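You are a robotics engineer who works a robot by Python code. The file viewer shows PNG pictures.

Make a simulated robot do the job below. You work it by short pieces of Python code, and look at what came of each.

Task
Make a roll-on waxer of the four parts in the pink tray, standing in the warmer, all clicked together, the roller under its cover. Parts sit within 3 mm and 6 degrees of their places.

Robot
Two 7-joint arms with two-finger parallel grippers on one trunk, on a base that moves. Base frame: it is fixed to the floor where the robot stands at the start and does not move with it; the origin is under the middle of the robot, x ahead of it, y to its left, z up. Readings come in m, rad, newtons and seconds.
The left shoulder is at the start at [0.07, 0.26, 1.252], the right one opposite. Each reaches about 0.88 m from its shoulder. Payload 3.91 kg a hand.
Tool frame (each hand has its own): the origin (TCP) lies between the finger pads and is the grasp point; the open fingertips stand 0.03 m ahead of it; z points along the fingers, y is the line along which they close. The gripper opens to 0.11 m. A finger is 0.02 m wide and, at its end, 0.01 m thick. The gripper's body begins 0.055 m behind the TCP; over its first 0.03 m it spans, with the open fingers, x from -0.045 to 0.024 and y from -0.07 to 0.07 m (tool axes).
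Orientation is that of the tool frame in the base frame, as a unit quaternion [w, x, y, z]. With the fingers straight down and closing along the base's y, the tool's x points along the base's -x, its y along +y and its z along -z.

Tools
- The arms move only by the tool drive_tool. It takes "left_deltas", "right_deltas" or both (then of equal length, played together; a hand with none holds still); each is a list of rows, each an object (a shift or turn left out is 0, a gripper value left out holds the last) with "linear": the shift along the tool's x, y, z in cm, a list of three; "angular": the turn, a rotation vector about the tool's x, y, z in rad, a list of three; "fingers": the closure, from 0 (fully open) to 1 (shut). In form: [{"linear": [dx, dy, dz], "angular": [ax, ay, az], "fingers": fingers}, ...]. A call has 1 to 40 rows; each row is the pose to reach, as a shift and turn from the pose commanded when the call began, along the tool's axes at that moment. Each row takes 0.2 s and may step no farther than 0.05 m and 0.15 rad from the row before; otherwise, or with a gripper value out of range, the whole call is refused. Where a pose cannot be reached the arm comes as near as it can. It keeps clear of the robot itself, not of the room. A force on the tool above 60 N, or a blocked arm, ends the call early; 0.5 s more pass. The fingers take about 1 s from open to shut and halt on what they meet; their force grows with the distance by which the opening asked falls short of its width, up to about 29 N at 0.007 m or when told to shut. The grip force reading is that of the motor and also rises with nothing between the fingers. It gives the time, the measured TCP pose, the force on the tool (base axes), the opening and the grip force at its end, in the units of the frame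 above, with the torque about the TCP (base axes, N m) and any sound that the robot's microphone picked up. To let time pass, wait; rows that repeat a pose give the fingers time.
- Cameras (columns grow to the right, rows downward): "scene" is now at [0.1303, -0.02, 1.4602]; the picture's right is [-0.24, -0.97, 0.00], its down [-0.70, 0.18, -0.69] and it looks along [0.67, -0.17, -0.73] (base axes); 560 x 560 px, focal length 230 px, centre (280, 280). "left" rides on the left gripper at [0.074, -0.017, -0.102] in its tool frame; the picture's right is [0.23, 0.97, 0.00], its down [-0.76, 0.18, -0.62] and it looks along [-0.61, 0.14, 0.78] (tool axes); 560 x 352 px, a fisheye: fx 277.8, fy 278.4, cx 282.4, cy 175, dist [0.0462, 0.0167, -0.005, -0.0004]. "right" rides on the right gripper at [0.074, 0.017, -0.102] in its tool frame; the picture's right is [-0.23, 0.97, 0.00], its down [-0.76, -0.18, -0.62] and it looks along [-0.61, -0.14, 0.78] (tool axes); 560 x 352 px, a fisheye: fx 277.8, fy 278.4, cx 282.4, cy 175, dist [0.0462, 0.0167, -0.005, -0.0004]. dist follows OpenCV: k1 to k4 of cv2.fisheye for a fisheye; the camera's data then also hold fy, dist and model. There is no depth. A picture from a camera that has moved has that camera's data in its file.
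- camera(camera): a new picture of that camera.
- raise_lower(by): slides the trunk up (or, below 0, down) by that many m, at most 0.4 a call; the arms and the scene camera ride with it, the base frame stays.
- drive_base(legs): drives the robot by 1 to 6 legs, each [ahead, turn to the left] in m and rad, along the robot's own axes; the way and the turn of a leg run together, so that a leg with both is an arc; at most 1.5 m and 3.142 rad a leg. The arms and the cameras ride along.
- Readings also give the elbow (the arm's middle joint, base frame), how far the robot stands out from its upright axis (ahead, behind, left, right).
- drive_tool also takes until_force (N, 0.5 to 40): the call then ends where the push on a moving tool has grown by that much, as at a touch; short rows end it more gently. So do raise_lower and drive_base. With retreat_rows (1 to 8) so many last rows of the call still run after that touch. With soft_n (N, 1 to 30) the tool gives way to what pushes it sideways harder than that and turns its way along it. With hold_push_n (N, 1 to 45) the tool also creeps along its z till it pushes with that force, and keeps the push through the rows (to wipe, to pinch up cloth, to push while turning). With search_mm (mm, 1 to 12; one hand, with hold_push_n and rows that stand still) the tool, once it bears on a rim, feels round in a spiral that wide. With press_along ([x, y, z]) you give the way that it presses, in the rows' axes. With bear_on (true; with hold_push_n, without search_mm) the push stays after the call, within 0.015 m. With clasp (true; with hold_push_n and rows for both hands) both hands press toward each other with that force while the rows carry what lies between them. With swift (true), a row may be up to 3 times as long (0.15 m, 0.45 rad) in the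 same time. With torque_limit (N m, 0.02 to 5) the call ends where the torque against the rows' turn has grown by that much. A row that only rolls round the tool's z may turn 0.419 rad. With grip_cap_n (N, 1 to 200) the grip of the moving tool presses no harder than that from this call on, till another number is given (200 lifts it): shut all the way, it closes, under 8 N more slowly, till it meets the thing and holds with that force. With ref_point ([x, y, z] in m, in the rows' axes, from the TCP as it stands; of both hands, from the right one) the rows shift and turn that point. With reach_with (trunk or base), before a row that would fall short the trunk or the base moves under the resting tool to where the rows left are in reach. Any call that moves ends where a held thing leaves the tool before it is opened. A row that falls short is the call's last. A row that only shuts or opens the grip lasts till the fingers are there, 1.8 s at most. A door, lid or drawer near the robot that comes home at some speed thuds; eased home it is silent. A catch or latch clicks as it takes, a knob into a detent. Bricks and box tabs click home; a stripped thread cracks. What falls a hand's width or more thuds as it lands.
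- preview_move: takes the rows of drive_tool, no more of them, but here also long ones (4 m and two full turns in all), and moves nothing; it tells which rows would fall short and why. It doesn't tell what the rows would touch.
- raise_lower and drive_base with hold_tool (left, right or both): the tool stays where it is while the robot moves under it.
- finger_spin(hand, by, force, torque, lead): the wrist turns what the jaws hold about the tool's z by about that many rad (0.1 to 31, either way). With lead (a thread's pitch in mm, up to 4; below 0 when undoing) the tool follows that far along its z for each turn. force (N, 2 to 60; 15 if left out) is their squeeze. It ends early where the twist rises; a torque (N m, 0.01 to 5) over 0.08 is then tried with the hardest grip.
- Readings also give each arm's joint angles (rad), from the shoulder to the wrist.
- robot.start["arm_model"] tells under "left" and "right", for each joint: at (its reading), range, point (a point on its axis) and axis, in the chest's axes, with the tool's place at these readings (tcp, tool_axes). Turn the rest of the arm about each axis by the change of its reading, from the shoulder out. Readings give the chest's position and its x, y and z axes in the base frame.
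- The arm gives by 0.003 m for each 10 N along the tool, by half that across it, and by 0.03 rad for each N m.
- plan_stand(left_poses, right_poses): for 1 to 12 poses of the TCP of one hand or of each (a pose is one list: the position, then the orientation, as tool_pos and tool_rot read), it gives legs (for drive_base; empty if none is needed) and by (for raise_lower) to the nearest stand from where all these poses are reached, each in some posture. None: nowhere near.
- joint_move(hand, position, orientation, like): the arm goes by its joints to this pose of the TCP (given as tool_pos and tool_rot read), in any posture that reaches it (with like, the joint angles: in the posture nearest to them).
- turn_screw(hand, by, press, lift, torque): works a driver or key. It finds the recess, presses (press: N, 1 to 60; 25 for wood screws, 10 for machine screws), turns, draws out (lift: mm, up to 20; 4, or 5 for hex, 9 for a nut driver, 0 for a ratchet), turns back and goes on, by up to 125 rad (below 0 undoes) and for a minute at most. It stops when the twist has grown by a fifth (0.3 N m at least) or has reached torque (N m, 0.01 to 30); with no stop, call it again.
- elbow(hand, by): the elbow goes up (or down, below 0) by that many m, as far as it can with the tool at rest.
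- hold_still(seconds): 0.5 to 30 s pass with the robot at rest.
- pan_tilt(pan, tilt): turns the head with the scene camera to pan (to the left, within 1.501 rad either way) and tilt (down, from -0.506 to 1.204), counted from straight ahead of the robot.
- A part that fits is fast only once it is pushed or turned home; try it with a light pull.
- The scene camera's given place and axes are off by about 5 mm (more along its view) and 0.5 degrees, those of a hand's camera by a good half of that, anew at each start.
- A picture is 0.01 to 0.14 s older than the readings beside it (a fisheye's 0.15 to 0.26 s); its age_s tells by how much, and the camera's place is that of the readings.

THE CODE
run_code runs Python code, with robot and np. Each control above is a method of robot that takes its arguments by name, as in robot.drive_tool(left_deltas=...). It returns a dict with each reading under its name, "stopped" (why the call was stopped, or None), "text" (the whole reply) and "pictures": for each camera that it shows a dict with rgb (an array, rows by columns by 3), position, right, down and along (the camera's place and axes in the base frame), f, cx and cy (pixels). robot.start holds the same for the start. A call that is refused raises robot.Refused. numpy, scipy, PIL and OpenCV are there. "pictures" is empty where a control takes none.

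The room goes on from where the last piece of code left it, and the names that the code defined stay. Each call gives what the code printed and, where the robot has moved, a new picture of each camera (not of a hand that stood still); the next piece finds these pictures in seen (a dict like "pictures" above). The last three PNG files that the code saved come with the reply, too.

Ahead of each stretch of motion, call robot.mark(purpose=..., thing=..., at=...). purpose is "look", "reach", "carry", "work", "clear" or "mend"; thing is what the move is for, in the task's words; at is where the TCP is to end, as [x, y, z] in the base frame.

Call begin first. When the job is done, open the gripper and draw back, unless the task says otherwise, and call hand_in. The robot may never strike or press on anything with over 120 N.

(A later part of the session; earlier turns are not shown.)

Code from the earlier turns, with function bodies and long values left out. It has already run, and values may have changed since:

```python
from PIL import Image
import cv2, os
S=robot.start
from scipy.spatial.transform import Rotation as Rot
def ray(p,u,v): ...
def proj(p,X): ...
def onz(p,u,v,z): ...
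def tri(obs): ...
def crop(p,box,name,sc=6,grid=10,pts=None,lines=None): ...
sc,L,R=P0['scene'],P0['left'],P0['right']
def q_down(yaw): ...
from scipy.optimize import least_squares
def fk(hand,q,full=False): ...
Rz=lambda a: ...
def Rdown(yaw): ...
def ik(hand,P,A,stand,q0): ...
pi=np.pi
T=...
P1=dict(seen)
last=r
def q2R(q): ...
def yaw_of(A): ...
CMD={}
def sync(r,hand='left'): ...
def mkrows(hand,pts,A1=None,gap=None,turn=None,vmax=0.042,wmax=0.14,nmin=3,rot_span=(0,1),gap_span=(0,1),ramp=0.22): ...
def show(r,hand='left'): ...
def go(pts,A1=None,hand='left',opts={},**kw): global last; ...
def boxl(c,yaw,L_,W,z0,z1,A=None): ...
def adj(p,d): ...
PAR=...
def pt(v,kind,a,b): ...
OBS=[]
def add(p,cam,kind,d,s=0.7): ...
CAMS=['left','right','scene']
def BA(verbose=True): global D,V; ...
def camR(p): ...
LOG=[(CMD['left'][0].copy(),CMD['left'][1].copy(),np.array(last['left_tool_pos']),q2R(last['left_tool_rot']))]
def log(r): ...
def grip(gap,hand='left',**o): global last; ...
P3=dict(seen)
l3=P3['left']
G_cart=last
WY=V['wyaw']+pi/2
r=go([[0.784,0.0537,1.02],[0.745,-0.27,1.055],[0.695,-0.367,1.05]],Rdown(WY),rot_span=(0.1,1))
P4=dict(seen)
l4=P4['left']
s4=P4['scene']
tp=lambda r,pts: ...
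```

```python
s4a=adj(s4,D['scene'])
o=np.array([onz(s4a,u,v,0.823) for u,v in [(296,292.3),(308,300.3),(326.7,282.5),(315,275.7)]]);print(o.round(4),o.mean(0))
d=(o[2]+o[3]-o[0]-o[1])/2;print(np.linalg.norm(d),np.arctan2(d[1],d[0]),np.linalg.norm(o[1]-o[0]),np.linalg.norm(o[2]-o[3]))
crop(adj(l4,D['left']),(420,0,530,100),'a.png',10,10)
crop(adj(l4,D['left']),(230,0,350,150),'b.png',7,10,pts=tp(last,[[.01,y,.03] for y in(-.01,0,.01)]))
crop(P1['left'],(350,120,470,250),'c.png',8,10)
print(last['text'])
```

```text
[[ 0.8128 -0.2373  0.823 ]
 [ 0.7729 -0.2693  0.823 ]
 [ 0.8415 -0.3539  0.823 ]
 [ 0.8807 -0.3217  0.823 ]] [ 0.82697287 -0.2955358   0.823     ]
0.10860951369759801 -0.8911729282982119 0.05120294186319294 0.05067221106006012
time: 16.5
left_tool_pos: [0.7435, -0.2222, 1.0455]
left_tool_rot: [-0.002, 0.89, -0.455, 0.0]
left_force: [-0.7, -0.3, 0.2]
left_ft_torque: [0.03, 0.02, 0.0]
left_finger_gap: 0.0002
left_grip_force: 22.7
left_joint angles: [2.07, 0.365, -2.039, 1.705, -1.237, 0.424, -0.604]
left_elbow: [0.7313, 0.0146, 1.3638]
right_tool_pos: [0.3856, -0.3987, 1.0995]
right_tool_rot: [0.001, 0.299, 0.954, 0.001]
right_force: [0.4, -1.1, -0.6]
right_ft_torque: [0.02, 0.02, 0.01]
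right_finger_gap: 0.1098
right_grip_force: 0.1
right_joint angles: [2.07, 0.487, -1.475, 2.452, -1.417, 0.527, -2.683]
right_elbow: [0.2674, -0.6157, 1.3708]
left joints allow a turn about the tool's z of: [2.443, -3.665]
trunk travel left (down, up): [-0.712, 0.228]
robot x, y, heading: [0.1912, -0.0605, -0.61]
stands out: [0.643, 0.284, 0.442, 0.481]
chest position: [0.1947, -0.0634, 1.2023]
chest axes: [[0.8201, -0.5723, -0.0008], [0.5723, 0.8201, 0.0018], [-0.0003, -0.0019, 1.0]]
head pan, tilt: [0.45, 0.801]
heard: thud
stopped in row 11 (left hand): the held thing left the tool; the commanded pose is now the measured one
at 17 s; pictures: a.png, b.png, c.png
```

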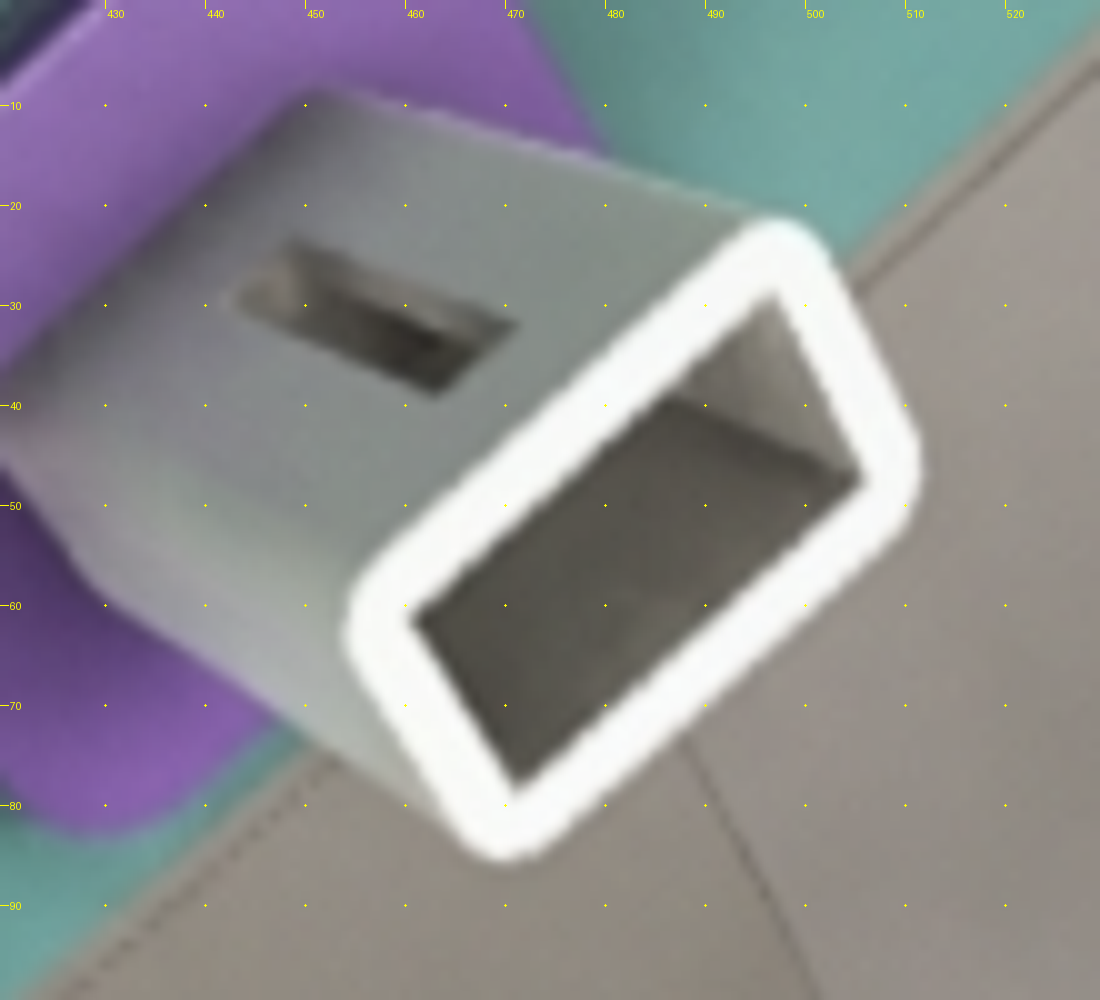

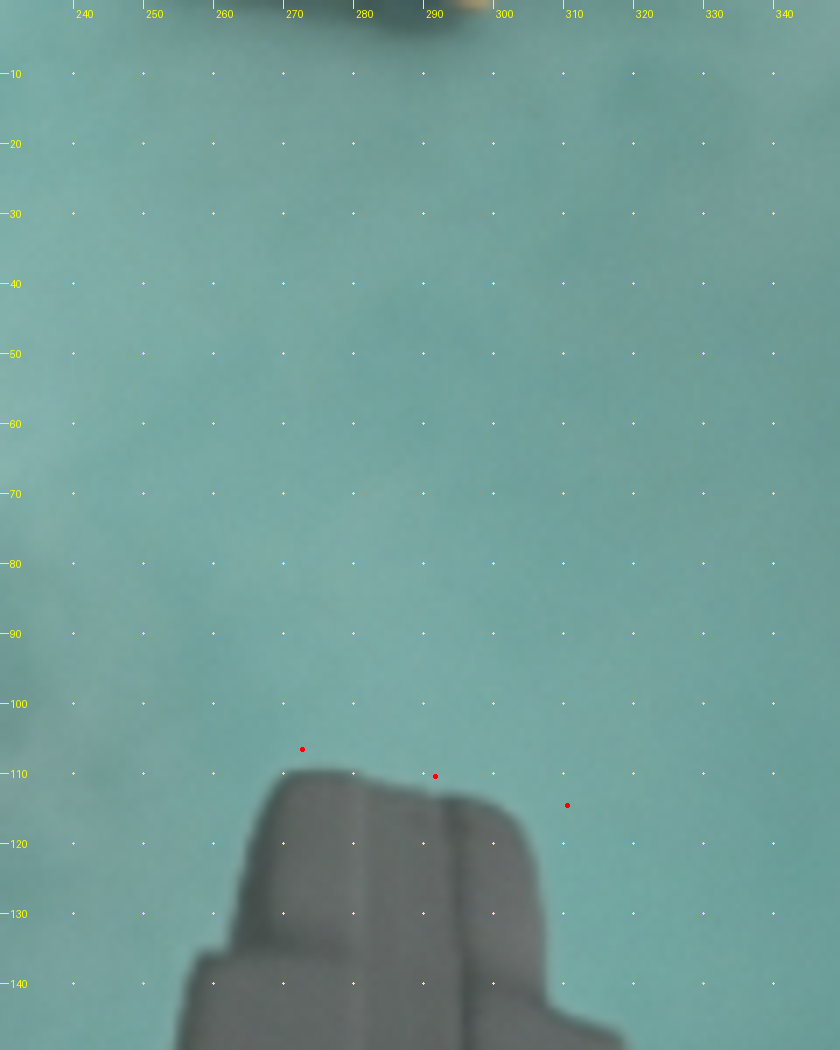

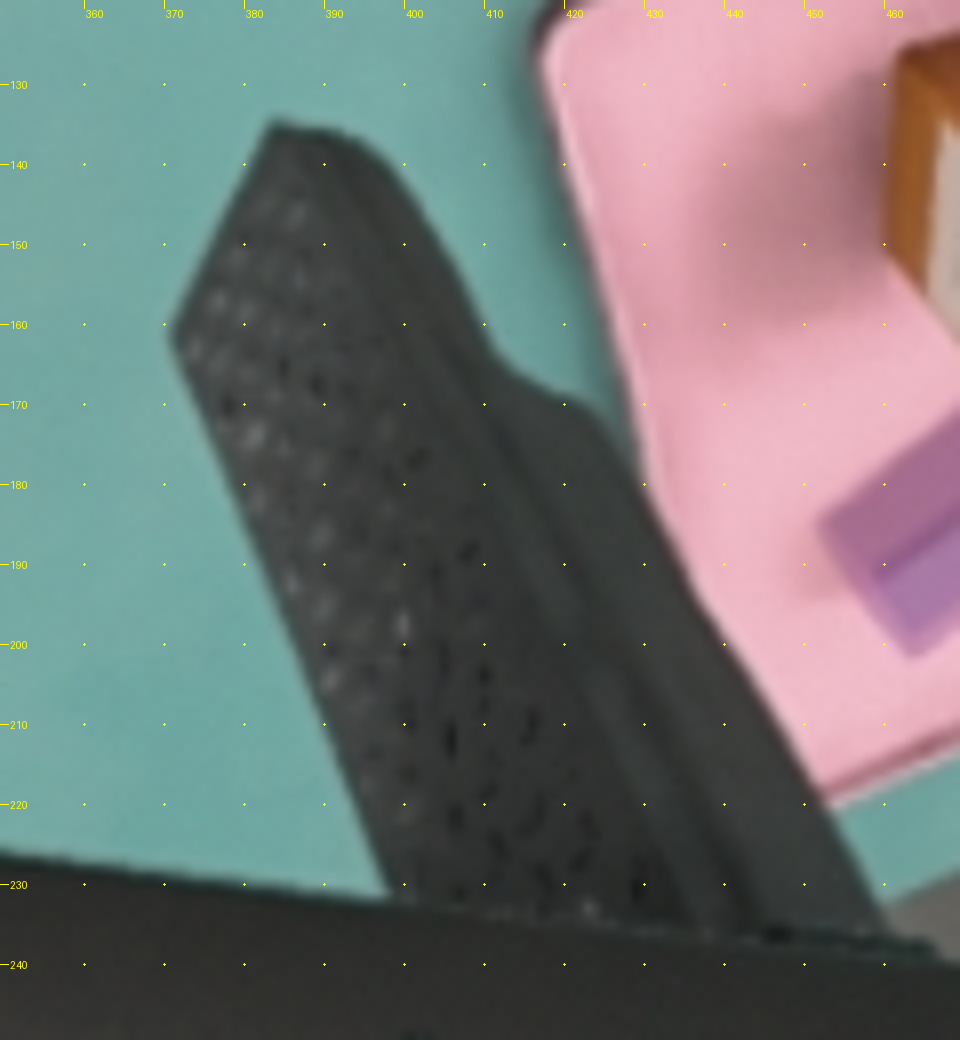

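```python
add(l4,'left','wi',dict(FL=(460,61.5),NL=(471,79.3),NR=(506.3,47.7),FR=(497,28)),0.5)
BA()
def Rtilt(dyaw,tilt,flip=False):
    # camera (tool x) on the side dyaw; tilt>0: the wrist leans toward dyaw
    ax=np.array([-np.sin(dyaw),np.cos(dyaw),0])
    return Rot.from_rotvec(ax*tilt).as_matrix()@Rdown(dyaw+(0 if flip else pi))
dl=-0.891; dv=np.array([np.cos(dl),np.sin(dl),0]); G=np.array([0.838,-0.3095,0.812])
qn=np.array(last['left_joint angles'])
for h,cz in [(-0.61,1.2),(-0.61,1.1),(-0.9,1.15),(-1.1,1.15),(-1.3,1.2)]:
    st=(0.195,-0.061,h,cz); print('stand',h,cz)
    for t in (0,0.3,0.52,0.785):
        A=Rtilt(dl,t); q,e,er,m=ik('left',G-A[:,2]*0.02,A,st,qn)
        print('  pick',t,q.round(2),round(e,1),round(er,3),round(m,2))
        if e<2:
            for dy in (0.15,0.15-pi):
                A=Rtilt(dy,t-pi/2); qq=q
                for z in (1.0,0.93):
                    qq,e,er,m=ik('left',np.array([0.64,-0.39,z])-A[:,2]*0.02,A,st,qq)
                    print('       ins',round(dy,2),z,qq.round(2),round(e,1),round(er,3),round(m,2))
```

```text
{'cx': (0.7854, 0.0005), 'cy': (0.0541, 0.001), 'cyaw': (-0.0478, 0.0073), 'cL': (0.0493, 0.0006), 'cW': (0.0232, 0.0004), 'z0': (0.8032, 0.0029), 'cH': (0.1042, 0.0012), 'nL': (0.0374, 0.0005), 'nW': (0.0135, 0.0004), 'nH': (0.0083, 0.0006), 'wx': (0.6395, 0.0014), 'wy': (-0.3854, 0.0009), 'wyaw': (0.1422, 0.0095), 'wL': (0.0611, 0.0015), 'wW': (0.0359, 0.0013), 'wz': (0.908, 0.0024), 'iL': (0.0509, 0.0006), 'iW': (0.0248, 0.0006)}
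left [-0.0001  0.0011  0.0027 -0.0019 -0.0011  0.0059] [0.0013 0.0015 0.0019 0.003  0.0026 0.0031]
right [ 0.001   0.0007  0.0003 -0.0021  0.0036 -0.0008] [0.0018 0.0018 0.0029 0.0041 0.0037 0.0049]
scene [ 0.0001  0.0002  0.0022 -0.0033  0.0004 -0.0025] [0.0033 0.0033 0.0026 0.0053 0.0047 0.0047]
rms 0.5540058378965104 worst [(np.int64(36), [551.0, 257.0], [-2.3, 0.1]), (np.int64(15), [494.0, 193.0], [-0.6, 1.8]), (np.int64(37), [3.0, 183.0], [0.5, 1.5]), (np.int64(14), [513.0, 162.5], [1.4, -0.1])]
stand -0.61 1.2
  pick 0 [ 1.56  0.01 -2.27  0.74 -1.05  0.49 -0.99] 0.0 0.0 0.29
       ins 0.15 1.0 [ 2.03 -0.4  -2.37  1.63 -1.47 -0.35  1.01] 119.1 0.521 0.0
       ins 0.15 0.93 [ 1.08 -0.4  -1.92  0.79 -0.05 -2.01 -1.06] 73.6 0.034 0.0
       ins -2.99 1.0 [ 1.33  0.05 -1.83  0.55 -0.02  1.84 -1.95] 0.0 0.0 0.16
       ins -2.99 0.93 [ 1.2  -0.1  -1.91  0.19  0.    2.01 -2.04] 9.3 0.017 0.0
  pick 0.3 [ 1.52 -0.14 -2.57  0.5  -1.14  0.91 -1.08] 32.8 0.102 0.0
  pick 0.52 [ 1.53 -0.14 -2.57  0.55 -1.24  0.95 -1.12] 67.3 0.214 0.0
  pick 0.785 [ 1.54 -0.14 -2.57  0.62 -1.35  0.99 -1.18] 108.7 0.351 0.0
stand -0.61 1.1
  pick 0 [ 1.77  0.05 -2.27  0.91 -1.12  0.57 -0.93] 0.0 0.0 0.3
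       ins 0.15 1.0 [ 2.33 -0.4  -2.28  1.78 -1.47 -0.17  0.99] 106.1 0.465 0.0
       ins 0.15 0.93 [ 2.13 -0.4  -2.34  1.7  -1.47 -0.28  1.01] 115.5 0.508 0.0
       ins -2.99 1.0 [ 1.48  0.16 -1.72  0.81 -0.14  1.72 -1.89] 0.0 0.0 0.28
       ins -2.99 0.93 [ 1.38  0.1  -1.8   0.67 -0.02  1.79 -1.9 ] 0.0 0.0 0.22
  pick 0.3 [ 1.7  -0.14 -2.57  0.59 -1.26  1.   -1.14] 28.2 0.091 0.0
  pick 0.52 [ 1.71 -0.14 -2.57  0.65 -1.36  1.03 -1.19] 62.9 0.205 0.0
  pick 0.785 [ 1.71 -0.14 -2.57  0.73 -1.47  1.07 -1.24] 104.4 0.342 0.0
stand -0.9 1.15
  pick 0 [ 1.78  0.57 -2.24  1.39 -1.05  0.27 -0.73] 0.0 0.0 0.33
       ins 0.15 1.0 [ 2.2  -0.4  -2.57  1.9  -1.47  0.05  1.34] 82.6 0.378 0.0
       ins 0.15 0.93 [ 2.06 -0.4  -2.57  1.85 -1.47  0.01  1.4 ] 74.5 0.451 0.0
       ins -2.99 1.0 [ 1.42  0.67 -1.76  1.27 -0.03  1.48 -1.91] 0.0 0.0 0.53
       ins -2.99 0.93 [ 1.33  0.6  -1.84  1.14  0.03  1.53 -1.99] 0.0 0.0 0.48
  pick 0.3 [ 1.68  0.29 -2.41  0.84 -1.29  0.76 -1.07] 0.0 0.0 0.15
       ins 0.15 1.0 [ 2.21 -0.4  -2.46  1.86 -1.47  0.16  1.32] 41.8 0.186 0.0
       ins 0.15 0.93 [ 2.03 -0.4  -2.52  1.79 -1.47  0.07  1.38] 48.3 0.214 0.0
       ins -2.99 1.0 [ 1.68  0.65 -1.97  1.35 -0.37  1.34 -2.2 ] 0.0 0.0 0.6
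       ins -2.99 0.93 [ 1.58  0.6  -2.03  1.27 -0.32  1.33 -2.29] 0.0 0.0 0.53
  pick 0.52 [ 1.6   0.17 -2.57  0.63 -1.47  0.99 -1.3 ] 25.6 0.083 0.0
  pick 0.785 [ 1.62  0.2  -2.57  0.79 -1.47  1.01 -1.23] 65.7 0.23 0.0
stand -1.1 1.15
  pick 0 [ 1.85  0.91 -2.27  1.61 -1.09  0.15 -0.68] 0.0 0.0 0.3
       ins 0.15 1.0 [ 2.24 -0.4  -2.57  2.14 -1.47  0.28  1.62] 45.0 0.337 0.0
       ins 0.15 0.93 [ 2.09 -0.4  -2.57  2.09 -1.47  0.25  1.7 ] 53.9 0.4 0.0
       ins -2.99 1.0 [ 1.42  1.01 -1.8   1.5   0.04  1.38 -1.9 ] 0.0 0.0 0.62
       ins -2.99 0.93 [ 1.31  0.94 -1.86  1.39  0.09  1.42 -2.  ] 0.0 0.0 0.59
  pick 0.3 [ 1.77  0.7  -2.34  1.22 -1.25  0.55 -0.9 ] 0.0 0.0 0.21
       ins 0.15 1.0 [ 2.2  -0.4  -2.57  2.02 -1.47  0.3   1.55] 11.8 0.086 0.0
       ins 0.15 0.93 [ 2.05 -0.4  -2.57  1.99 -1.47  0.25  1.65] 22.6 0.143 0.0
       ins -2.99 1.0 [ 1.76  0.98 -2.05  1.59 -0.34  1.24 -2.18] 0.0 0.0 0.51
       ins -2.99 0.93 [ 1.63  0.93 -2.1   1.51 -0.28  1.22 -2.28] 0.0 0.0 0.46
  pick 0.52 [ 1.63  0.45 -2.57  0.77 -1.47  0.96 -1.28] 3.1 0.011 0.0
  pick 0.785 [ 1.64  0.47 -2.57  0.9  -1.47  0.98 -1.22] 43.9 0.164 0.0
stand -1.3 1.2
  pick 0 [ 1.78  1.25 -2.27  1.71 -1.07  0.   -0.72] 0.0 0.0 0.3
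       ins 0.15 1.0 [ 2.07 -0.4  -2.57  2.33 -1.47  0.45  2.02] 74.4 0.264 0.0
       ins 0.15 0.93 [ 1.94 -0.4  -2.57  2.27 -1.47  0.42  2.09] 96.7 0.322 0.0
       ins -2.99 1.0 [ 1.34  1.27 -1.93  1.6   0.18  1.36 -1.97] 0.0 0.0 0.64
       ins -2.99 0.93 [ 1.15  1.18 -1.9   1.45  0.26  1.4  -2.05] 0.0 0.0 0.6
  pick 0.3 [ 1.71  1.04 -2.3   1.37 -1.21  0.38 -0.87] 0.0 0.0 0.25
       ins 0.15 1.0 [ 2.07 -0.27 -2.57  2.24 -1.47  0.33  1.89] 34.7 0.107 0.0
       ins 0.15 0.93 [ 1.92 -0.25 -2.57  2.17 -1.47  0.27  1.95] 49.4 0.176 0.0
       ins -2.99 1.0 [ 1.78  1.28 -2.17  1.7  -0.42  1.16 -2.35] 0.0 0.0 0.4
       ins -2.99 0.93 [ 1.58  1.21 -2.18  1.61 -0.28  1.16 -2.42] 0.0 0.0 0.38
  pick 0.52 [ 1.6   0.83 -2.42  1.01 -1.35  0.72 -1.11] 0.0 0.0 0.12
       ins 0.15 1.0 [ 2.07 -0.12 -2.57  2.18 -1.47  0.23  1.77] 0.3 0.001 0.0
       ins 0.15 0.93 [ 1.91 -0.11 -2.57  2.11 -1.47  0.15  1.83] 12.3 0.056 0.0
       ins -2.99 1.0 [ 1.9   1.27 -2.14  1.78 -0.71  0.98 -2.45] 0.0 0.0 0.43
       ins -2.99 0.93 [ 1.72  1.22 -2.18  1.71 -0.57  0.95 -2.52] 0.0 0.0 0.39
  pick 0.785 [ 1.5   0.69 -2.57  0.83 -1.47  0.97 -1.3 ] 26.4 0.099 0.0
at 17 s; pictures: none, as the robot has not moved
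```

```python
for cz in (1.10,1.13):
    st=(0.195,-0.061,-0.61,cz); q=qn; print(cz)
    seq=[('pick',G+[0,0,0.02],Rtilt(dl,0))]+[('ins',np.array([0.66,-0.383,z]),Rtilt(0.142-pi,-pi/2)) for z in (1.0,0.92)]+[('back',[0.70,-0.377,0.93],Rtilt(0.142-pi,-pi/2))]+[(n,P,Rdown(y)) for n,P,y in T[2:]]
    for n,P,A in seq:
        q,e,er,m=ik('left',P,A,st,q); print('  ',n,q.round(2),round(e,1),round(er,3),round(m,2))
    qr=np.array(last['right_joint angles'])
    for hd in (0.3,0.6,0.9):
        A=Rtilt(hd,-1.15,flip=True); P=np.array([0.64,-0.385,0.99])-0.15*np.array([np.cos(hd),np.sin(hd),0])
        q,e,er,m=ik('right',P,A,st,qr); print('  right',hd,P.round(3),q.round(2),round(e,1),round(er,3),round(m,2))
```

```text
1.1
   pick [ 1.77  0.05 -2.27  0.91 -1.12  0.57 -0.93] 0.0 0.0 0.3
   ins [ 1.49  0.17 -1.72  0.83 -0.13  1.73 -1.88] 0.0 0.0 0.28
   ins [ 1.37  0.09 -1.81  0.65 -0.01  1.81 -1.91] 0.0 0.0 0.2
   back [ 1.36  0.02 -1.8   0.37  0.    2.01 -1.88] 3.6 0.008 0.0
   warm hi [ 2.27 -0.17 -2.12  1.23 -1.17  0.87 -0.95] 0.0 0.0 0.23
   warm [ 2.02 -0.12 -2.03  1.34 -1.16  0.55 -0.87] 0.0 0.0 0.28
   head hi [ 2.3   1.   -2.43  1.41 -1.42  0.4  -0.23] 0.0 0.0 0.04
   head [ 2.    1.07 -2.31  1.44 -1.24  0.25 -0.17] 0.0 0.0 0.22
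   roller [ 2.11  1.18 -2.32  1.96 -1.28  0.09 -0.24] 0.0 0.0 0.19
   cover [ 2.    0.97 -2.29  1.59 -1.2   0.23 -1.53] 0.0 0.0 0.26
  right 0.3 [ 0.497 -0.429  0.99 ] [ 1.92  0.19 -2.03  2.51 -1.31 -1.29 -3.  ] 83.4 0.318 0.0
  right 0.6 [ 0.516 -0.47   0.99 ] [ 1.97 -0.05 -2.57  2.51 -1.47 -1.93 -2.43] 96.7 0.436 0.0
  right 0.9 [ 0.547 -0.502  0.99 ] [ 1.98 -0.09 -2.57  2.51 -1.47 -2.01 -2.48] 146.5 0.636 0.0
1.13
   pick [ 1.71  0.05 -2.27  0.88 -1.09  0.54 -0.94] 0.0 0.0 0.3
   ins [ 1.44  0.15 -1.76  0.78 -0.08  1.75 -1.89] 0.0 0.0 0.26
   ins [ 1.32  0.04 -1.85  0.53 -0.    1.87 -1.95] 0.0 0.0 0.14
   back [ 1.32  0.   -1.83  0.33  0.    2.01 -1.93] 8.9 0.019 0.0
   warm hi [ 2.21 -0.15 -2.08  1.28 -1.17  0.78 -0.92] 0.0 0.0 0.25
   warm [ 1.96 -0.12 -2.03  1.35 -1.15  0.48 -0.86] 0.0 0.0 0.28
   head hi [ 2.23  1.03 -2.4   1.43 -1.38  0.35 -0.2 ] 0.0 0.0 0.08
   head [ 1.91  1.08 -2.28  1.42 -1.19  0.22 -0.17] 0.0 0.0 0.28
   roller [ 2.01  1.19 -2.29  1.94 -1.22  0.04 -0.26] 0.0 0.0 0.24
   cover [ 1.92  0.97 -2.27  1.57 -1.16  0.19 -1.53] 0.0 0.0 0.3
  right 0.3 [ 0.497 -0.429  0.99 ] [ 1.94 -0.04 -2.57  2.51 -1.47 -1.82 -2.39] 56.2 0.212 0.0
  right 0.6 [ 0.516 -0.47   0.99 ] [ 1.91 -0.04 -2.57  2.51 -1.47 -1.93 -2.49] 92.7 0.42 0.0
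  right 0.9 [ 0.547 -0.502  0.99 ] [ 1.92 -0.08 -2.57  2.51 -1.47 -1.99 -2.54] 145.2 0.627 0.0
at 17 s; pictures: none, as the robot has not moved
```

```python
robot.mark(purpose='mend',thing='the dropped wax cartridge',at=[0.838,-0.3095,0.833])
r=robot.raise_lower(by=-0.09); last=r; sync(r); sync(r,'right'); show(r)
rows,way,_=mkrows('left',[[0.82,-0.29,0.94],[0.838,-0.3095,0.885]],Rtilt(dl,0),gap=0.08,vmax=0.03)
pv=robot.preview_move(left_deltas=rows)['text']; print(pv)
if 'every row' in pv:
    r=go([[0.82,-0.29,0.94],[0.838,-0.3095,0.885]],Rtilt(dl,0),gap=0.08,vmax=0.03); log(r)
```

```text
t 18.5 stopped None pos [0.7432, -0.2214, 0.9575] yaw 2.1964 z [ 0.0018  0.0036 -1.    ] F [0.3, -1.3, 0.2] T [0.0, 0.03, 0.05] gap 0.0002 23.1 q [2.072, 0.365, -2.039, 1.705, -1.239, 0.424, -0.604]
every row is in reach
t 20.3 stopped None pos [0.8376, -0.3092, 0.8845] yaw 2.2465 z [-1.8e-03  9.0e-04 -1.0e+00] F [0.3, -0.1, 0.4] T [0.03, 0.01, 0.02] gap 0.0805 0.1 q [1.841, 0.051, -2.265, 0.918, -1.169, 0.621, -0.955]
   >> left joints allow a turn about the tool's z of: [2.269, -4.189]
   meas-cmd mm [-0.4  0.3 -0.5] rot [ 0.0009  0.0018 -0.0041]
at 20 s; pictures: scene, right, left
```

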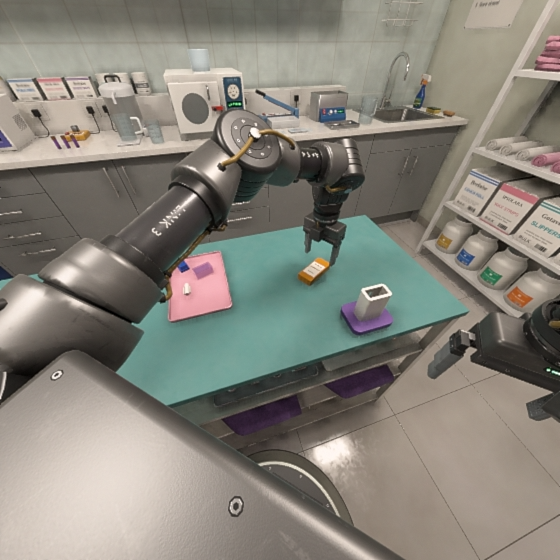

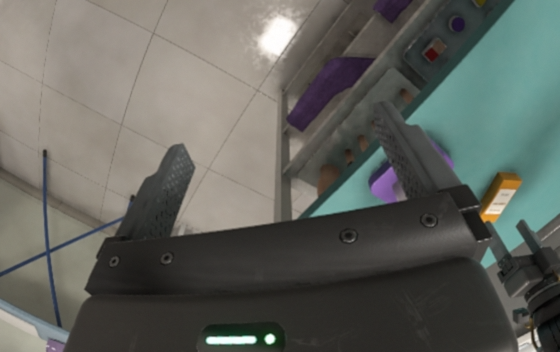

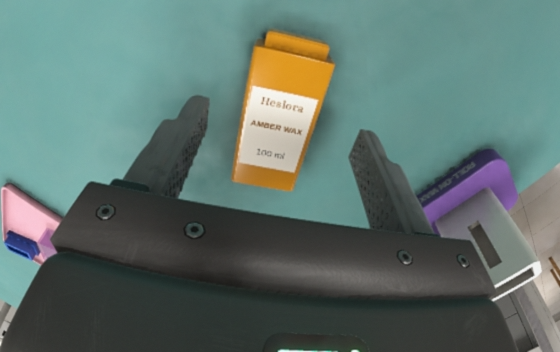

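```python
P5=dict(seen); l5=P5['left']; s5=P5['scene']; r5=P5['right']
crop(l5,(215,20,355,205),'a.png',6,10)
crop(s5,(290,250,400,340),'b.png',10,5)
crop(r5,(465,160,535,230),'c.png',12,5)
```

```text
at 20 s; pictures: a.png, b.png, c.png
```

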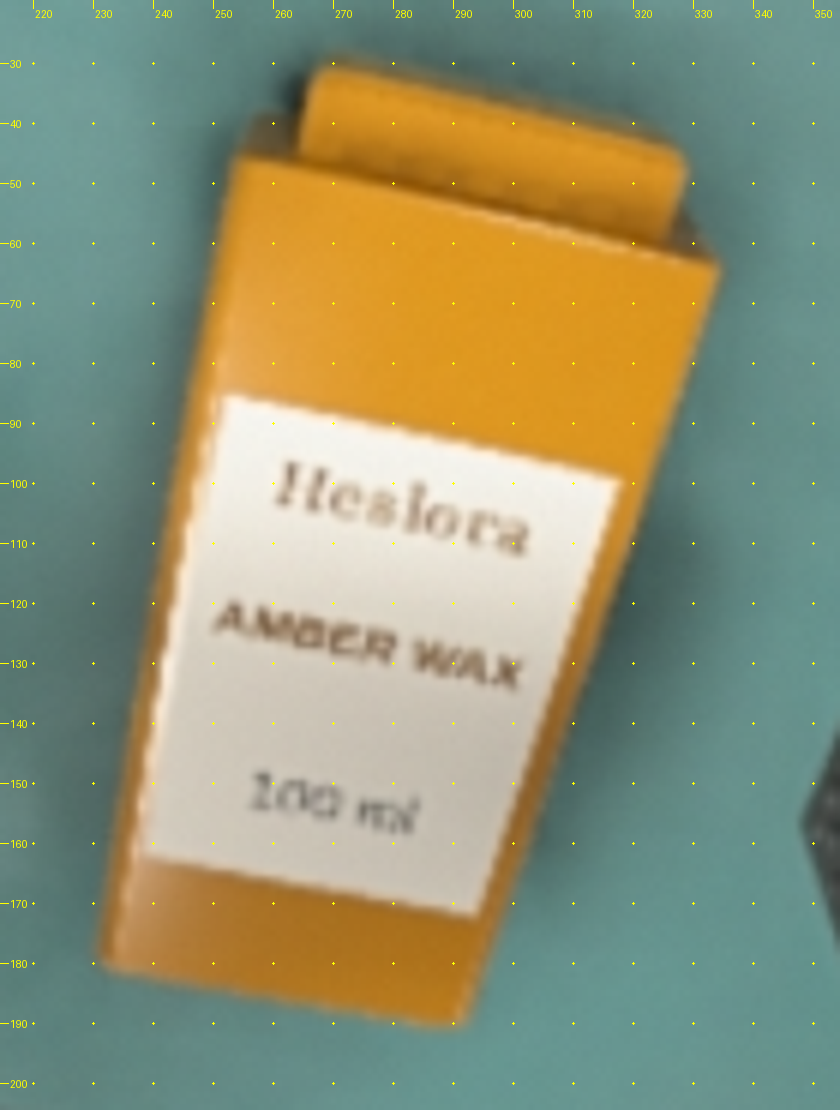

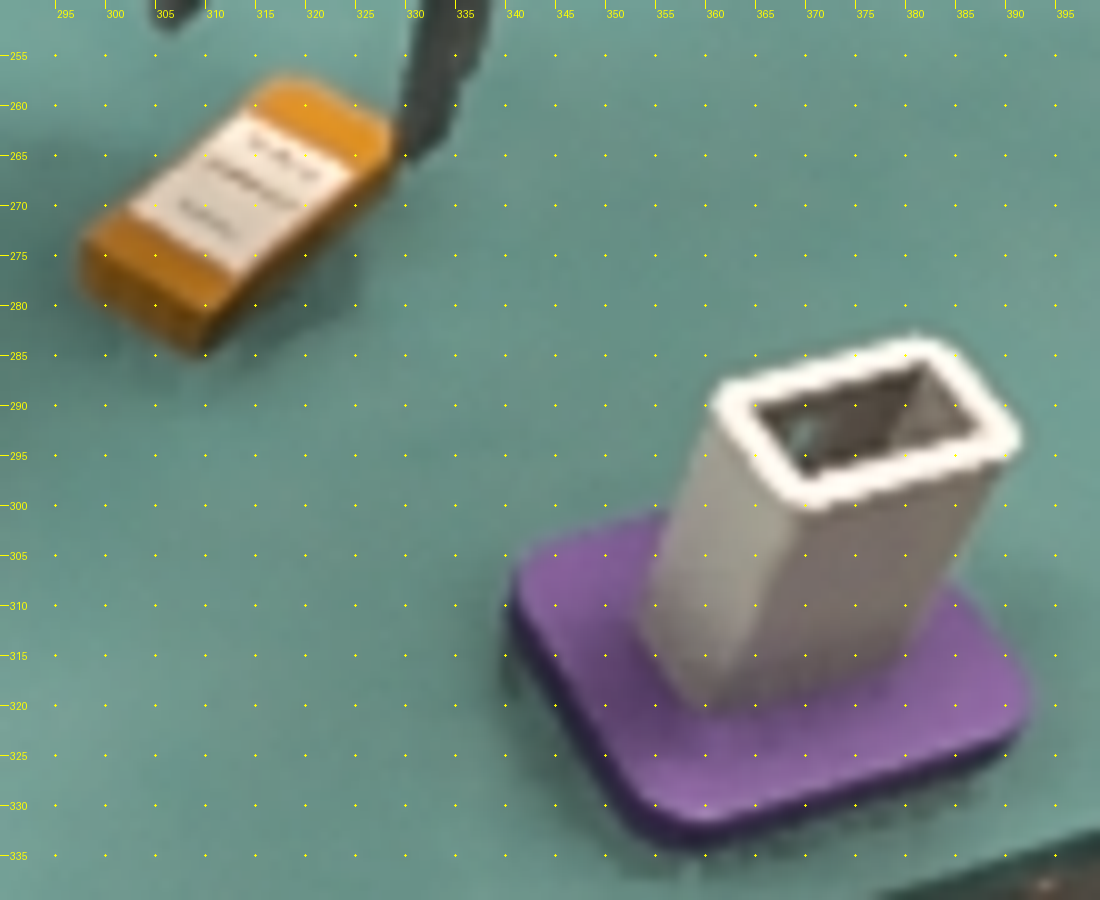

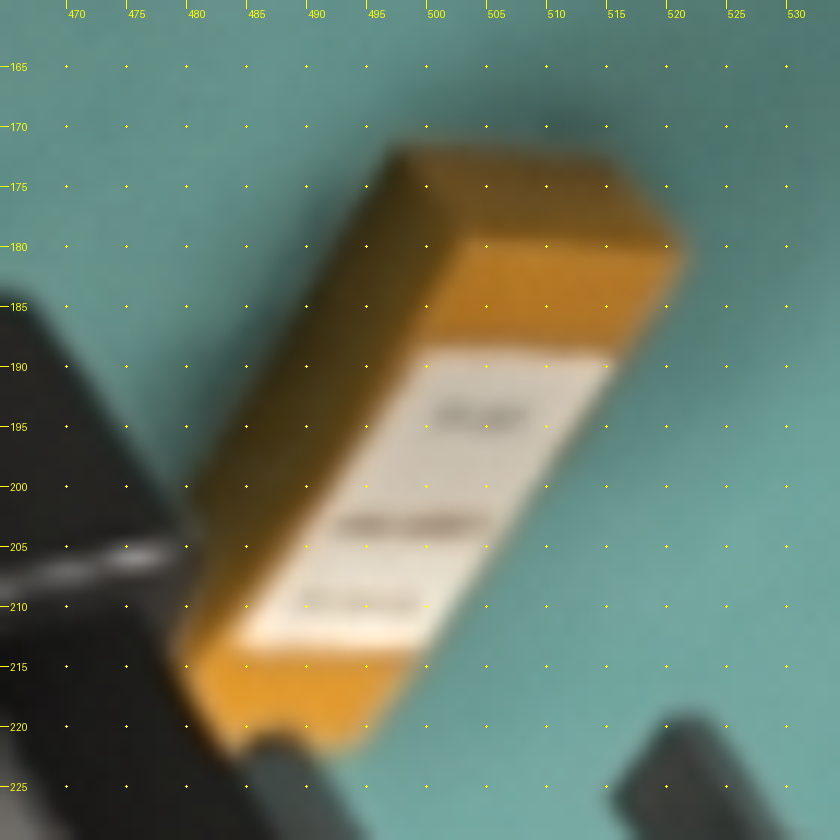

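```python
def BA(show_names=None):
    global V,D,DP
    names=list(PAR); ids=list(dict.fromkeys(id(o[0]) for o in OBS)); n=len(names)
    x0=np.r_[[PAR[k][0] for k in names],np.zeros(18+6*len(ids))]
    sg=np.r_[[PAR[k][1] for k in names],[.002,.002,.003,.005,.005,.005]*2,[.004,.004,.006,.009,.009,.009],([.0005]*3+[.0015]*3)*len(ids)]
    def un(x): return dict(zip(names,x)),{c:x[n+6*i:n+6*i+6] for i,c in enumerate(CAMS)},{k:x[n+18+6*i:n+24+6*i] for i,k in enumerate(ids)}
    grp={k:[i for i,o in enumerate(OBS) if id(o[0])==k] for k in ids}
    UV=np.array([o[5] for o in OBS]); SG=np.array([o[6] for o in OBS])[:,None]
    def Z(a): c,s=np.cos(a),np.sin(a); return np.array([[c,-s,0],[s,c,0],[0,0,1.]])
    globals()['Rz']=Z
    def f(y):
        v,d,dp=un(x0+y*sg); X=np.array([pt(v,o[2],o[3],o[4]) for o in OBS]); out=np.zeros_like(UV)
        for k,ii in grp.items():
            o=OBS[ii[0]]; out[ii]=proj(adj(o[0],d[o[1]]+dp[k]),X[ii])
        return np.r_[((out-UV)/SG).ravel(),y]
    r=least_squares(f,np.zeros(len(x0)),loss='soft_l1',f_scale=2,ftol=1e-5); V,D,DP=un(x0+r.x*sg)
    sd=np.sqrt(np.diag(np.linalg.inv(r.jac.T@r.jac)))*sg
    print({k:(round(float(V[k]),4),round(float(sd[i]),4)) for i,k in enumerate(names) if show_names is None or k[0] in show_names})
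    for i,c in enumerate(CAMS): print(c,D[c].round(4),sd[n+6*i:n+6*i+6].round(4))
    e=r.fun[:2*len(OBS)].reshape(-1,2); print('rms',np.sqrt((e**2).mean()).round(2),'worst',[(int(i),OBS[i][5].tolist(),e[i].round(1).tolist()) for i in np.argsort(-np.abs(e).max(1))[:4]])
def cal(p,cam): return adj(p,D[cam]+DP.get(id(p),0))
PAR.update(lx=(0.826,.02),ly=(-0.294,.02),lyaw=(-0.89,.2),tz=(0.80,.01),la0=(-0.035,.01),la1=(0.028,.01),laW=(0.044,.005))
PAR['cW']=(0.0236,0.0004)
lie=lambda v,u,w,z:np.array([v['lx'],v['ly'],v['tz']+z])+Rz(v['lyaw'])@[u,w,0]
k_top=lambda v,a,b:lie(v,a*v['cH']/2,b*v['cL']/2,v['cW']-0.0005)
k_bot=lambda v,a,b:lie(v,a*v['cH']/2,b*v['cL']/2,0)
k_lab=lambda v,a,b:lie(v,v['la1'] if a>0 else v['la0'],b*v['laW']/2,v['cW']+0.0002)
add(l5,'left',k_top,dict(FL=(253,44.8),FR=(335,63.3),NR=(291.5,191.3),NL=(230.5,180.8)))
add(l5,'left',k_lab,dict(FL=(251.5,85),FR=(318.3,99.5),NR=(294,172.3),NL=(237.5,161.8)),.5)
add(r5,'right',k_lab,dict(NR=(499.5,188.3),NL=(516.3,189),FL=(499.7,213.7),FR=(483.5,213.5)),.5)
add(r5,'right',k_top,dict(NR=(502.7,179),NL=(522.5,180.3)))
add(r5,'right',k_bot,dict(NR=(497,171.3),NL=(516,172.5)))
add(s5,'scene',k_lab,dict(NL=(302,270),NR=(313.3,277),FR=(325.3,266.8),FL=(314,260.5)),.5)
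add(s5,'scene','wi',dict(FL=(364,290),NL=(369.8,297.8),NR=(388,292.3),FR=(382.3,285.2)),.6)
import time; t=time.time(); BA(); print(time.time()-t)
```

```text
{'cx': (0.7853, 0.0008), 'cy': (0.0551, 0.0011), 'cyaw': (-0.0467, 0.0072), 'cL': (0.0496, 0.0005), 'cW': (0.0234, 0.0003), 'z0': (0.8006, 0.0025), 'cH': (0.1054, 0.0008), 'nL': (0.0376, 0.0005), 'nW': (0.0136, 0.0004), 'nH': (0.0082, 0.0006), 'wx': (0.6402, 0.0013), 'wy': (-0.3866, 0.0012), 'wyaw': (0.1467, 0.009), 'wL': (0.062, 0.0015), 'wW': (0.0363, 0.0013), 'wz': (0.9065, 0.0022), 'iL': (0.0511, 0.0006), 'iW': (0.0249, 0.0005), 'lx': (0.8277, 0.0011), 'ly': (-0.2934, 0.0009), 'lyaw': (-0.8965, 0.0047), 'tz': (0.7982, 0.0022), 'la0': (-0.0331, 0.0005), 'la1': (0.0277, 0.0004), 'laW': (0.0432, 0.0005)}
left [-0.0006  0.0004  0.0026 -0.0014 -0.0003  0.0038] [0.0012 0.0014 0.0018 0.0028 0.0027 0.0029]
right [ 0.0016  0.     -0.0026  0.0001  0.0036 -0.0033] [0.0019 0.0017 0.0021 0.0037 0.0033 0.0033]
scene [ 0.0003 -0.      0.0012 -0.0048 -0.0001 -0.0044] [0.0032 0.003  0.0028 0.0047 0.0045 0.0044]
rms 0.51 worst [(15, [494.0, 193.0], [-0.6, 2.0]), (57, [502.7, 179.0], [1.7, 0.5]), (36, [551.0, 257.0], [-1.5, -0.1]), (14, [513.0, 162.5], [1.5, 0.0])]
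0.7172820568084717
at 20 s; pictures: none, as the robot has not moved
```

```python
dl=V['lyaw']; Gp=lie(V,0.02,0,0); print(Gp)
robot.mark(purpose='mend',thing='the dropped wax cartridge',at=[Gp[0],Gp[1],0.829])
def rows_to(plist,A1=None,hand='left',gap=None):
    p0,A0=CMD[hand]; A1=A0 if A1 is None else A1; rv=Rot.from_matrix(A0.T@A1).as_rotvec()
    rows=[{'linear':(A0.T@(np.array(p)-p0)*100).tolist(),'angular':rv.tolist()} for p in plist]
    if gap is not None: rows[0]['fingers']=float(1-gap/0.11)
    return rows,A1
def steps(plist,A1=None,hand='left',gap=None,**o):
    global last
    rows,A1=rows_to(plist,A1,hand,gap); r=robot.drive_tool(**{hand+'_deltas':rows},**o); last=r
    if r['stopped']: sync(r,hand)
    else: CMD[hand]=[np.array(plist[-1],float),A1]
    show(r,hand); return r
r=steps([[Gp[0]+0.0003,Gp[1]-0.0002,z] for z in (0.875,0.855,0.836,0.833,0.831,0.8295,0.8283)],Rtilt(dl+0.003,0),until_force=4); log(r)
```

```text
[ 0.84022511 -0.30903169  0.79822158]
t 23.7 stopped stopped in row 7 (left hand): the force on the tool changed by as much as was asked; the commanded pose now lies on the row's line, as far along as the tool got pos [0.8425, -0.3095, 0.8288] yaw 2.2465 z [ 0. -0. -1.] F [-0.1, 0.1, 1.1] T [0.02, -0.01, 0.0] gap 0.0805 0.1 q [1.74, 0.042, -2.279, 0.869, -1.105, 0.569, -0.949]
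   >> left joints allow a turn about the tool's z of: [2.269, -4.189]
   >> stopped in row 7 (left hand): the force on the tool changed by as much as was asked; the commanded pose now lies on the row's line, as far along as the tool got
at 24 s; pictures: scene, left
```

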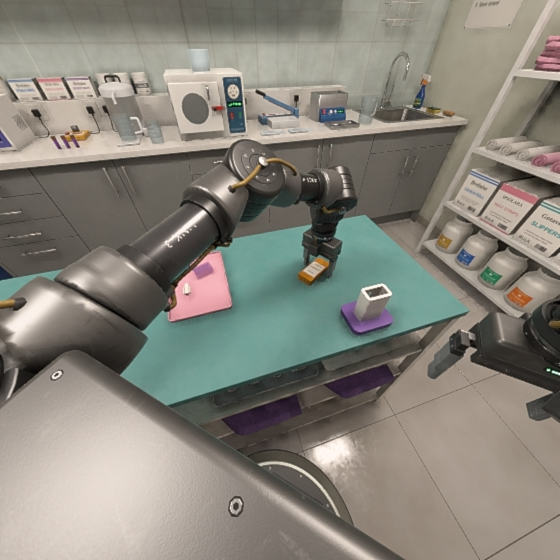

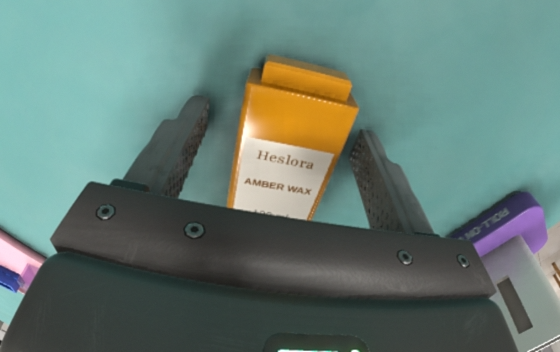

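```python
P6=dict(seen); l6=P6['left']
CMD['left']=[np.array([Gp[0]+0.0003,Gp[1]-0.0002,0.8292]),Rtilt(dl+0.003,0)]
p=CMD['left'][0].copy()
r=steps([p+[0,0,0.0008]]*5,gap=0); log(r)
l7=robot.camera(camera='left')['pictures']['left']; G7=r
robot.mark(purpose='mend',thing='the dropped wax cartridge',at=[0.66,-0.384,1.0])
r=go([p+[-0.003,0,0.03]],vmax=0.012); log(r)
l8=robot.camera(camera='left')['pictures']['left']
r=robot.hold_still(seconds=1.0); show(r)
l9=robot.camera(camera='left')['pictures']['left']
ims=[crop(x,(200,40,390,230),None,3,10) for x in (l7,l8,l9)]
def cat(ims,name):
    W=sum(i.width for i in ims); o=Image.new('RGB',(W,max(i.height for i in ims))); x=0
    for i in ims: o.paste(i,(x,0)); x+=i.width
    o.save(name)
cat(ims,'a.png')
```

```text
t 25.2 stopped None pos [0.841, -0.3095, 0.8318] yaw 2.2483 z [ 0. -0. -1.] F [0.6, 0.0, 1.3] T [-0.03, 0.0, 0.02] gap 0.0496 28.5 q [1.744, 0.045, -2.274, 0.878, -1.107, 0.565, -0.948]
   >> left_mean force: [0.21, 0.03, 0.5]
   >> right_mean force: [0.21, -0.01, -0.25]
   >> left joints allow a turn about the tool's z of: [2.269, -4.189]
   meas-cmd mm [ 0.5 -0.3  1.8] rot [0.     0.     0.0002]
t 26.4 stopped None pos [0.8394, -0.3083, 0.8595] yaw 2.2456 z [ 1.0e-04 -4.5e-03 -1.0e+00] F [-0.4, 0.2, -1.1] T [0.02, -0.01, 0.02] gap 0.0496 29.1 q [1.796, 0.054, -2.264, 0.906, -1.141, 0.588, -0.951]
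   >> left joints allow a turn about the tool's z of: [2.269, -4.189]
   meas-cmd mm [1.9 0.9 0.3] rot [-0.0045 -0.0001 -0.0025]
t 27.4 stopped None pos [0.8395, -0.3082, 0.8591] yaw 2.2456 z [-0.0017 -0.0036 -1.    ] F [0.2, 0.4, -1.1] T [0.0, 0.01, -0.01] gap 0.0496 28.7 q [1.796, 0.054, -2.264, 0.906, -1.141, 0.586, -0.951]
   >> left_mean force: [0.09, 0.26, -1.44]
   >> right_mean force: [-0.16, -0.11, -0.04]
at 27 s; pictures: scene, left, a.png
```

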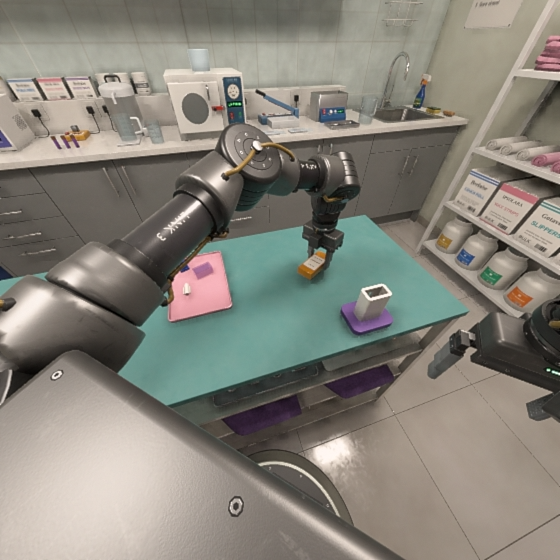

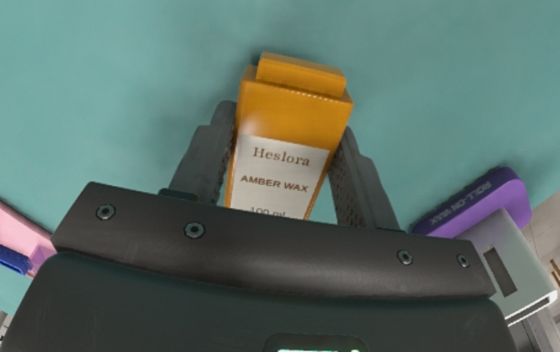

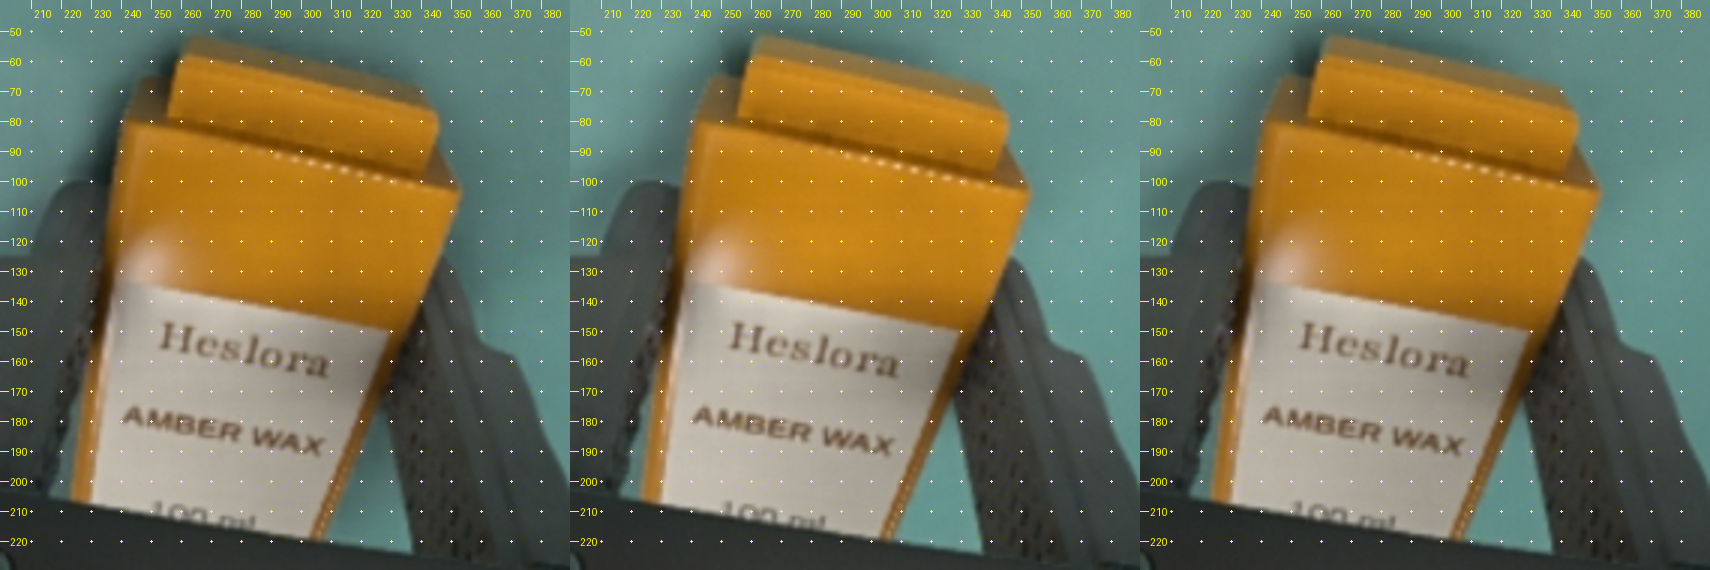

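```python
CIT={}
for h,p in (('left',L),('right',R)):
    A=q2R(S[h+'_tool_rot']); CIT[h]=(np.array([0.074,-0.017 if h=='left' else 0.017,-0.102]),A.T@camR(p))
def cam_at(h,P,A):
    p=dict(R); p['position']=np.array(P)+A@CIT[h][0]; p['right'],p['down'],p['along']=(A@CIT[h][1]).T; return p
st=(0.195,-0.061,-0.61,last['chest position'][2]); print(st); sync(last,'right')
Pr0,Ar0=CMD['right']; qr=np.array(last['right_joint angles'])
Wc=np.array([V['wx'],V['wy'],0]); nW=np.array([np.cos(V['wyaw']),np.sin(V['wyaw']),0]); tW=np.array([-nW[1],nW[0],0])
mask=np.zeros((352,560),np.uint8)
cv2.fillPoly(mask,[np.array([(10,10),(550,10),(550,170),(465,175),(425,115),(370,95),(368,135),(395,195),(175,228),(200,168),(180,135),(100,230),(10,230)])],1)
tg=np.array([Wc+a*0.03*tW+[0,0,z] for a in(-1,1) for z in(0.895,0.985)])
rng=np.random.default_rng(0); cand=[]
for i in range(60000):
    hd=rng.uniform(0.2,1.0); el=rng.uniform(0.05,0.35); d=rng.uniform(0.18,0.28)
    C=Wc+[0,0,0.94]+d*np.array([-np.cos(hd)*np.cos(el),-np.sin(hd)*np.cos(el),np.sin(el)])
    rv=rng.normal(size=3)*0.7; A=Rot.from_rotvec(rv).as_matrix()@Ar0; P=C-A@CIT['right'][0]
    uv=proj(cam_at('right',P,A),tg).round().astype(int)
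    if (uv<0).any() or (uv[:,0]>559).any() or (uv[:,1]>351).any() or not mask[uv[:,1],uv[:,0]].all(): continue
    c=uv.mean(0).astype(int)
    if not mask[c[1],c[0]]: continue
    body=np.array([P+A@x for x in [(0,.065,.03),(0,-.065,.03),(-.045,.08,-.055),(-.045,-.08,-.055),(.024,.08,-.055),(.024,-.08,-.055)]])
    cl=np.linalg.norm((body-Wc)[:,:2],axis=1).min()
    if cl<0.135 or body[:,2].min()<0.85: continue
    cand.append((np.linalg.norm(rv),hd,el,d,P,A,c,cl))
cand.sort(key=lambda c:c[0]-c[1]*0.8+c[3]*4); print(len(cand)); good=[]
for c in cand[:150]:
    q,e,er,m=ik('right',c[4],c[5],st,qr)
    if e<0.5 and m>0.05:
        good.append(c); print(len(good)-1,np.round(c[:4],2),c[4].round(3),c[5][:,2].round(2),c[6],round(c[7],3),q.round(2),round(m,2))
        if len(good)>11: break
```

```text
(0.195, -0.061, -0.61, 1.1121)
3
0 [1.   0.35 0.34 0.28] [ 0.454 -0.475  0.921] [ 0.39  0.61 -0.69] [482  59] 0.136 [ 1.99  0.93 -2.23  2.11 -0.42  0.4  -2.82] 0.19
at 27 s; pictures: none, as the robot has not moved
```

```python
cand=[]; p_id=cam_at('right',[0,0,0],np.eye(3))
for i in range(30000):
    hd=rng.uniform(0.2,1.1); el=rng.uniform(0.05,0.3); d=rng.uniform(0.16,0.26)
    dirv=np.array([np.cos(hd)*np.cos(el),np.sin(hd)*np.cos(el),-np.sin(el)]); C=Wc+[0,0,0.94]-d*dirv
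    u,v=rng.uniform(60,500),rng.uniform(40,180)
    if not mask[int(v),int(u)]: continue
    a=Ar0@ray(p_id,u,v)[1]; ax=np.cross(a,dirv); R1=Rot.from_rotvec(ax/np.linalg.norm(ax)*np.arccos(a@dirv))
    R2=Rot.from_rotvec(dirv*rng.uniform(-2,2))*R1; A=R2.as_matrix()@Ar0; P=C-A@CIT['right'][0]
    body=np.array([P+A@x for x in [(0,.065,.03),(0,-.065,.03),(-.045,.08,-.055),(-.045,-.08,-.055),(.024,.08,-.055),(.024,-.08,-.055),(-.045,.08,-.1),(.024,.08,-.1)]])
    cl=np.linalg.norm((body-Wc)[:,:2],axis=1).min()
    if cl<0.135 or body[:,2].min()<0.85: continue
    uv=proj(cam_at('right',P,A),tg).round().astype(int)
    if (uv<0).any() or (uv[:,0]>559).any() or (uv[:,1]>351).any() or not mask[uv[:,1],uv[:,0]].all(): continue
    cand.append((R2.magnitude(),hd,el,d,P,A,uv.mean(0),cl))
cand.sort(key=lambda c:c[0]*0.6-c[1]*0.5+c[3]*5+c[2]); print(len(cand)); good=[]
for c in cand[:300]:
    q,e,er,m=ik('right',c[4],c[5],st,qr)
    if e<0.5 and m>0.05:
        good.append(c); print(len(good)-1,np.round(c[:4],2),c[4].round(3),c[5][:,2].round(2),c[6],round(c[7],3),q.round(2),round(m,2))
        if len(good)>11: break
```

```text
0
at 27 s; pictures: none, as the robot has not moved
```

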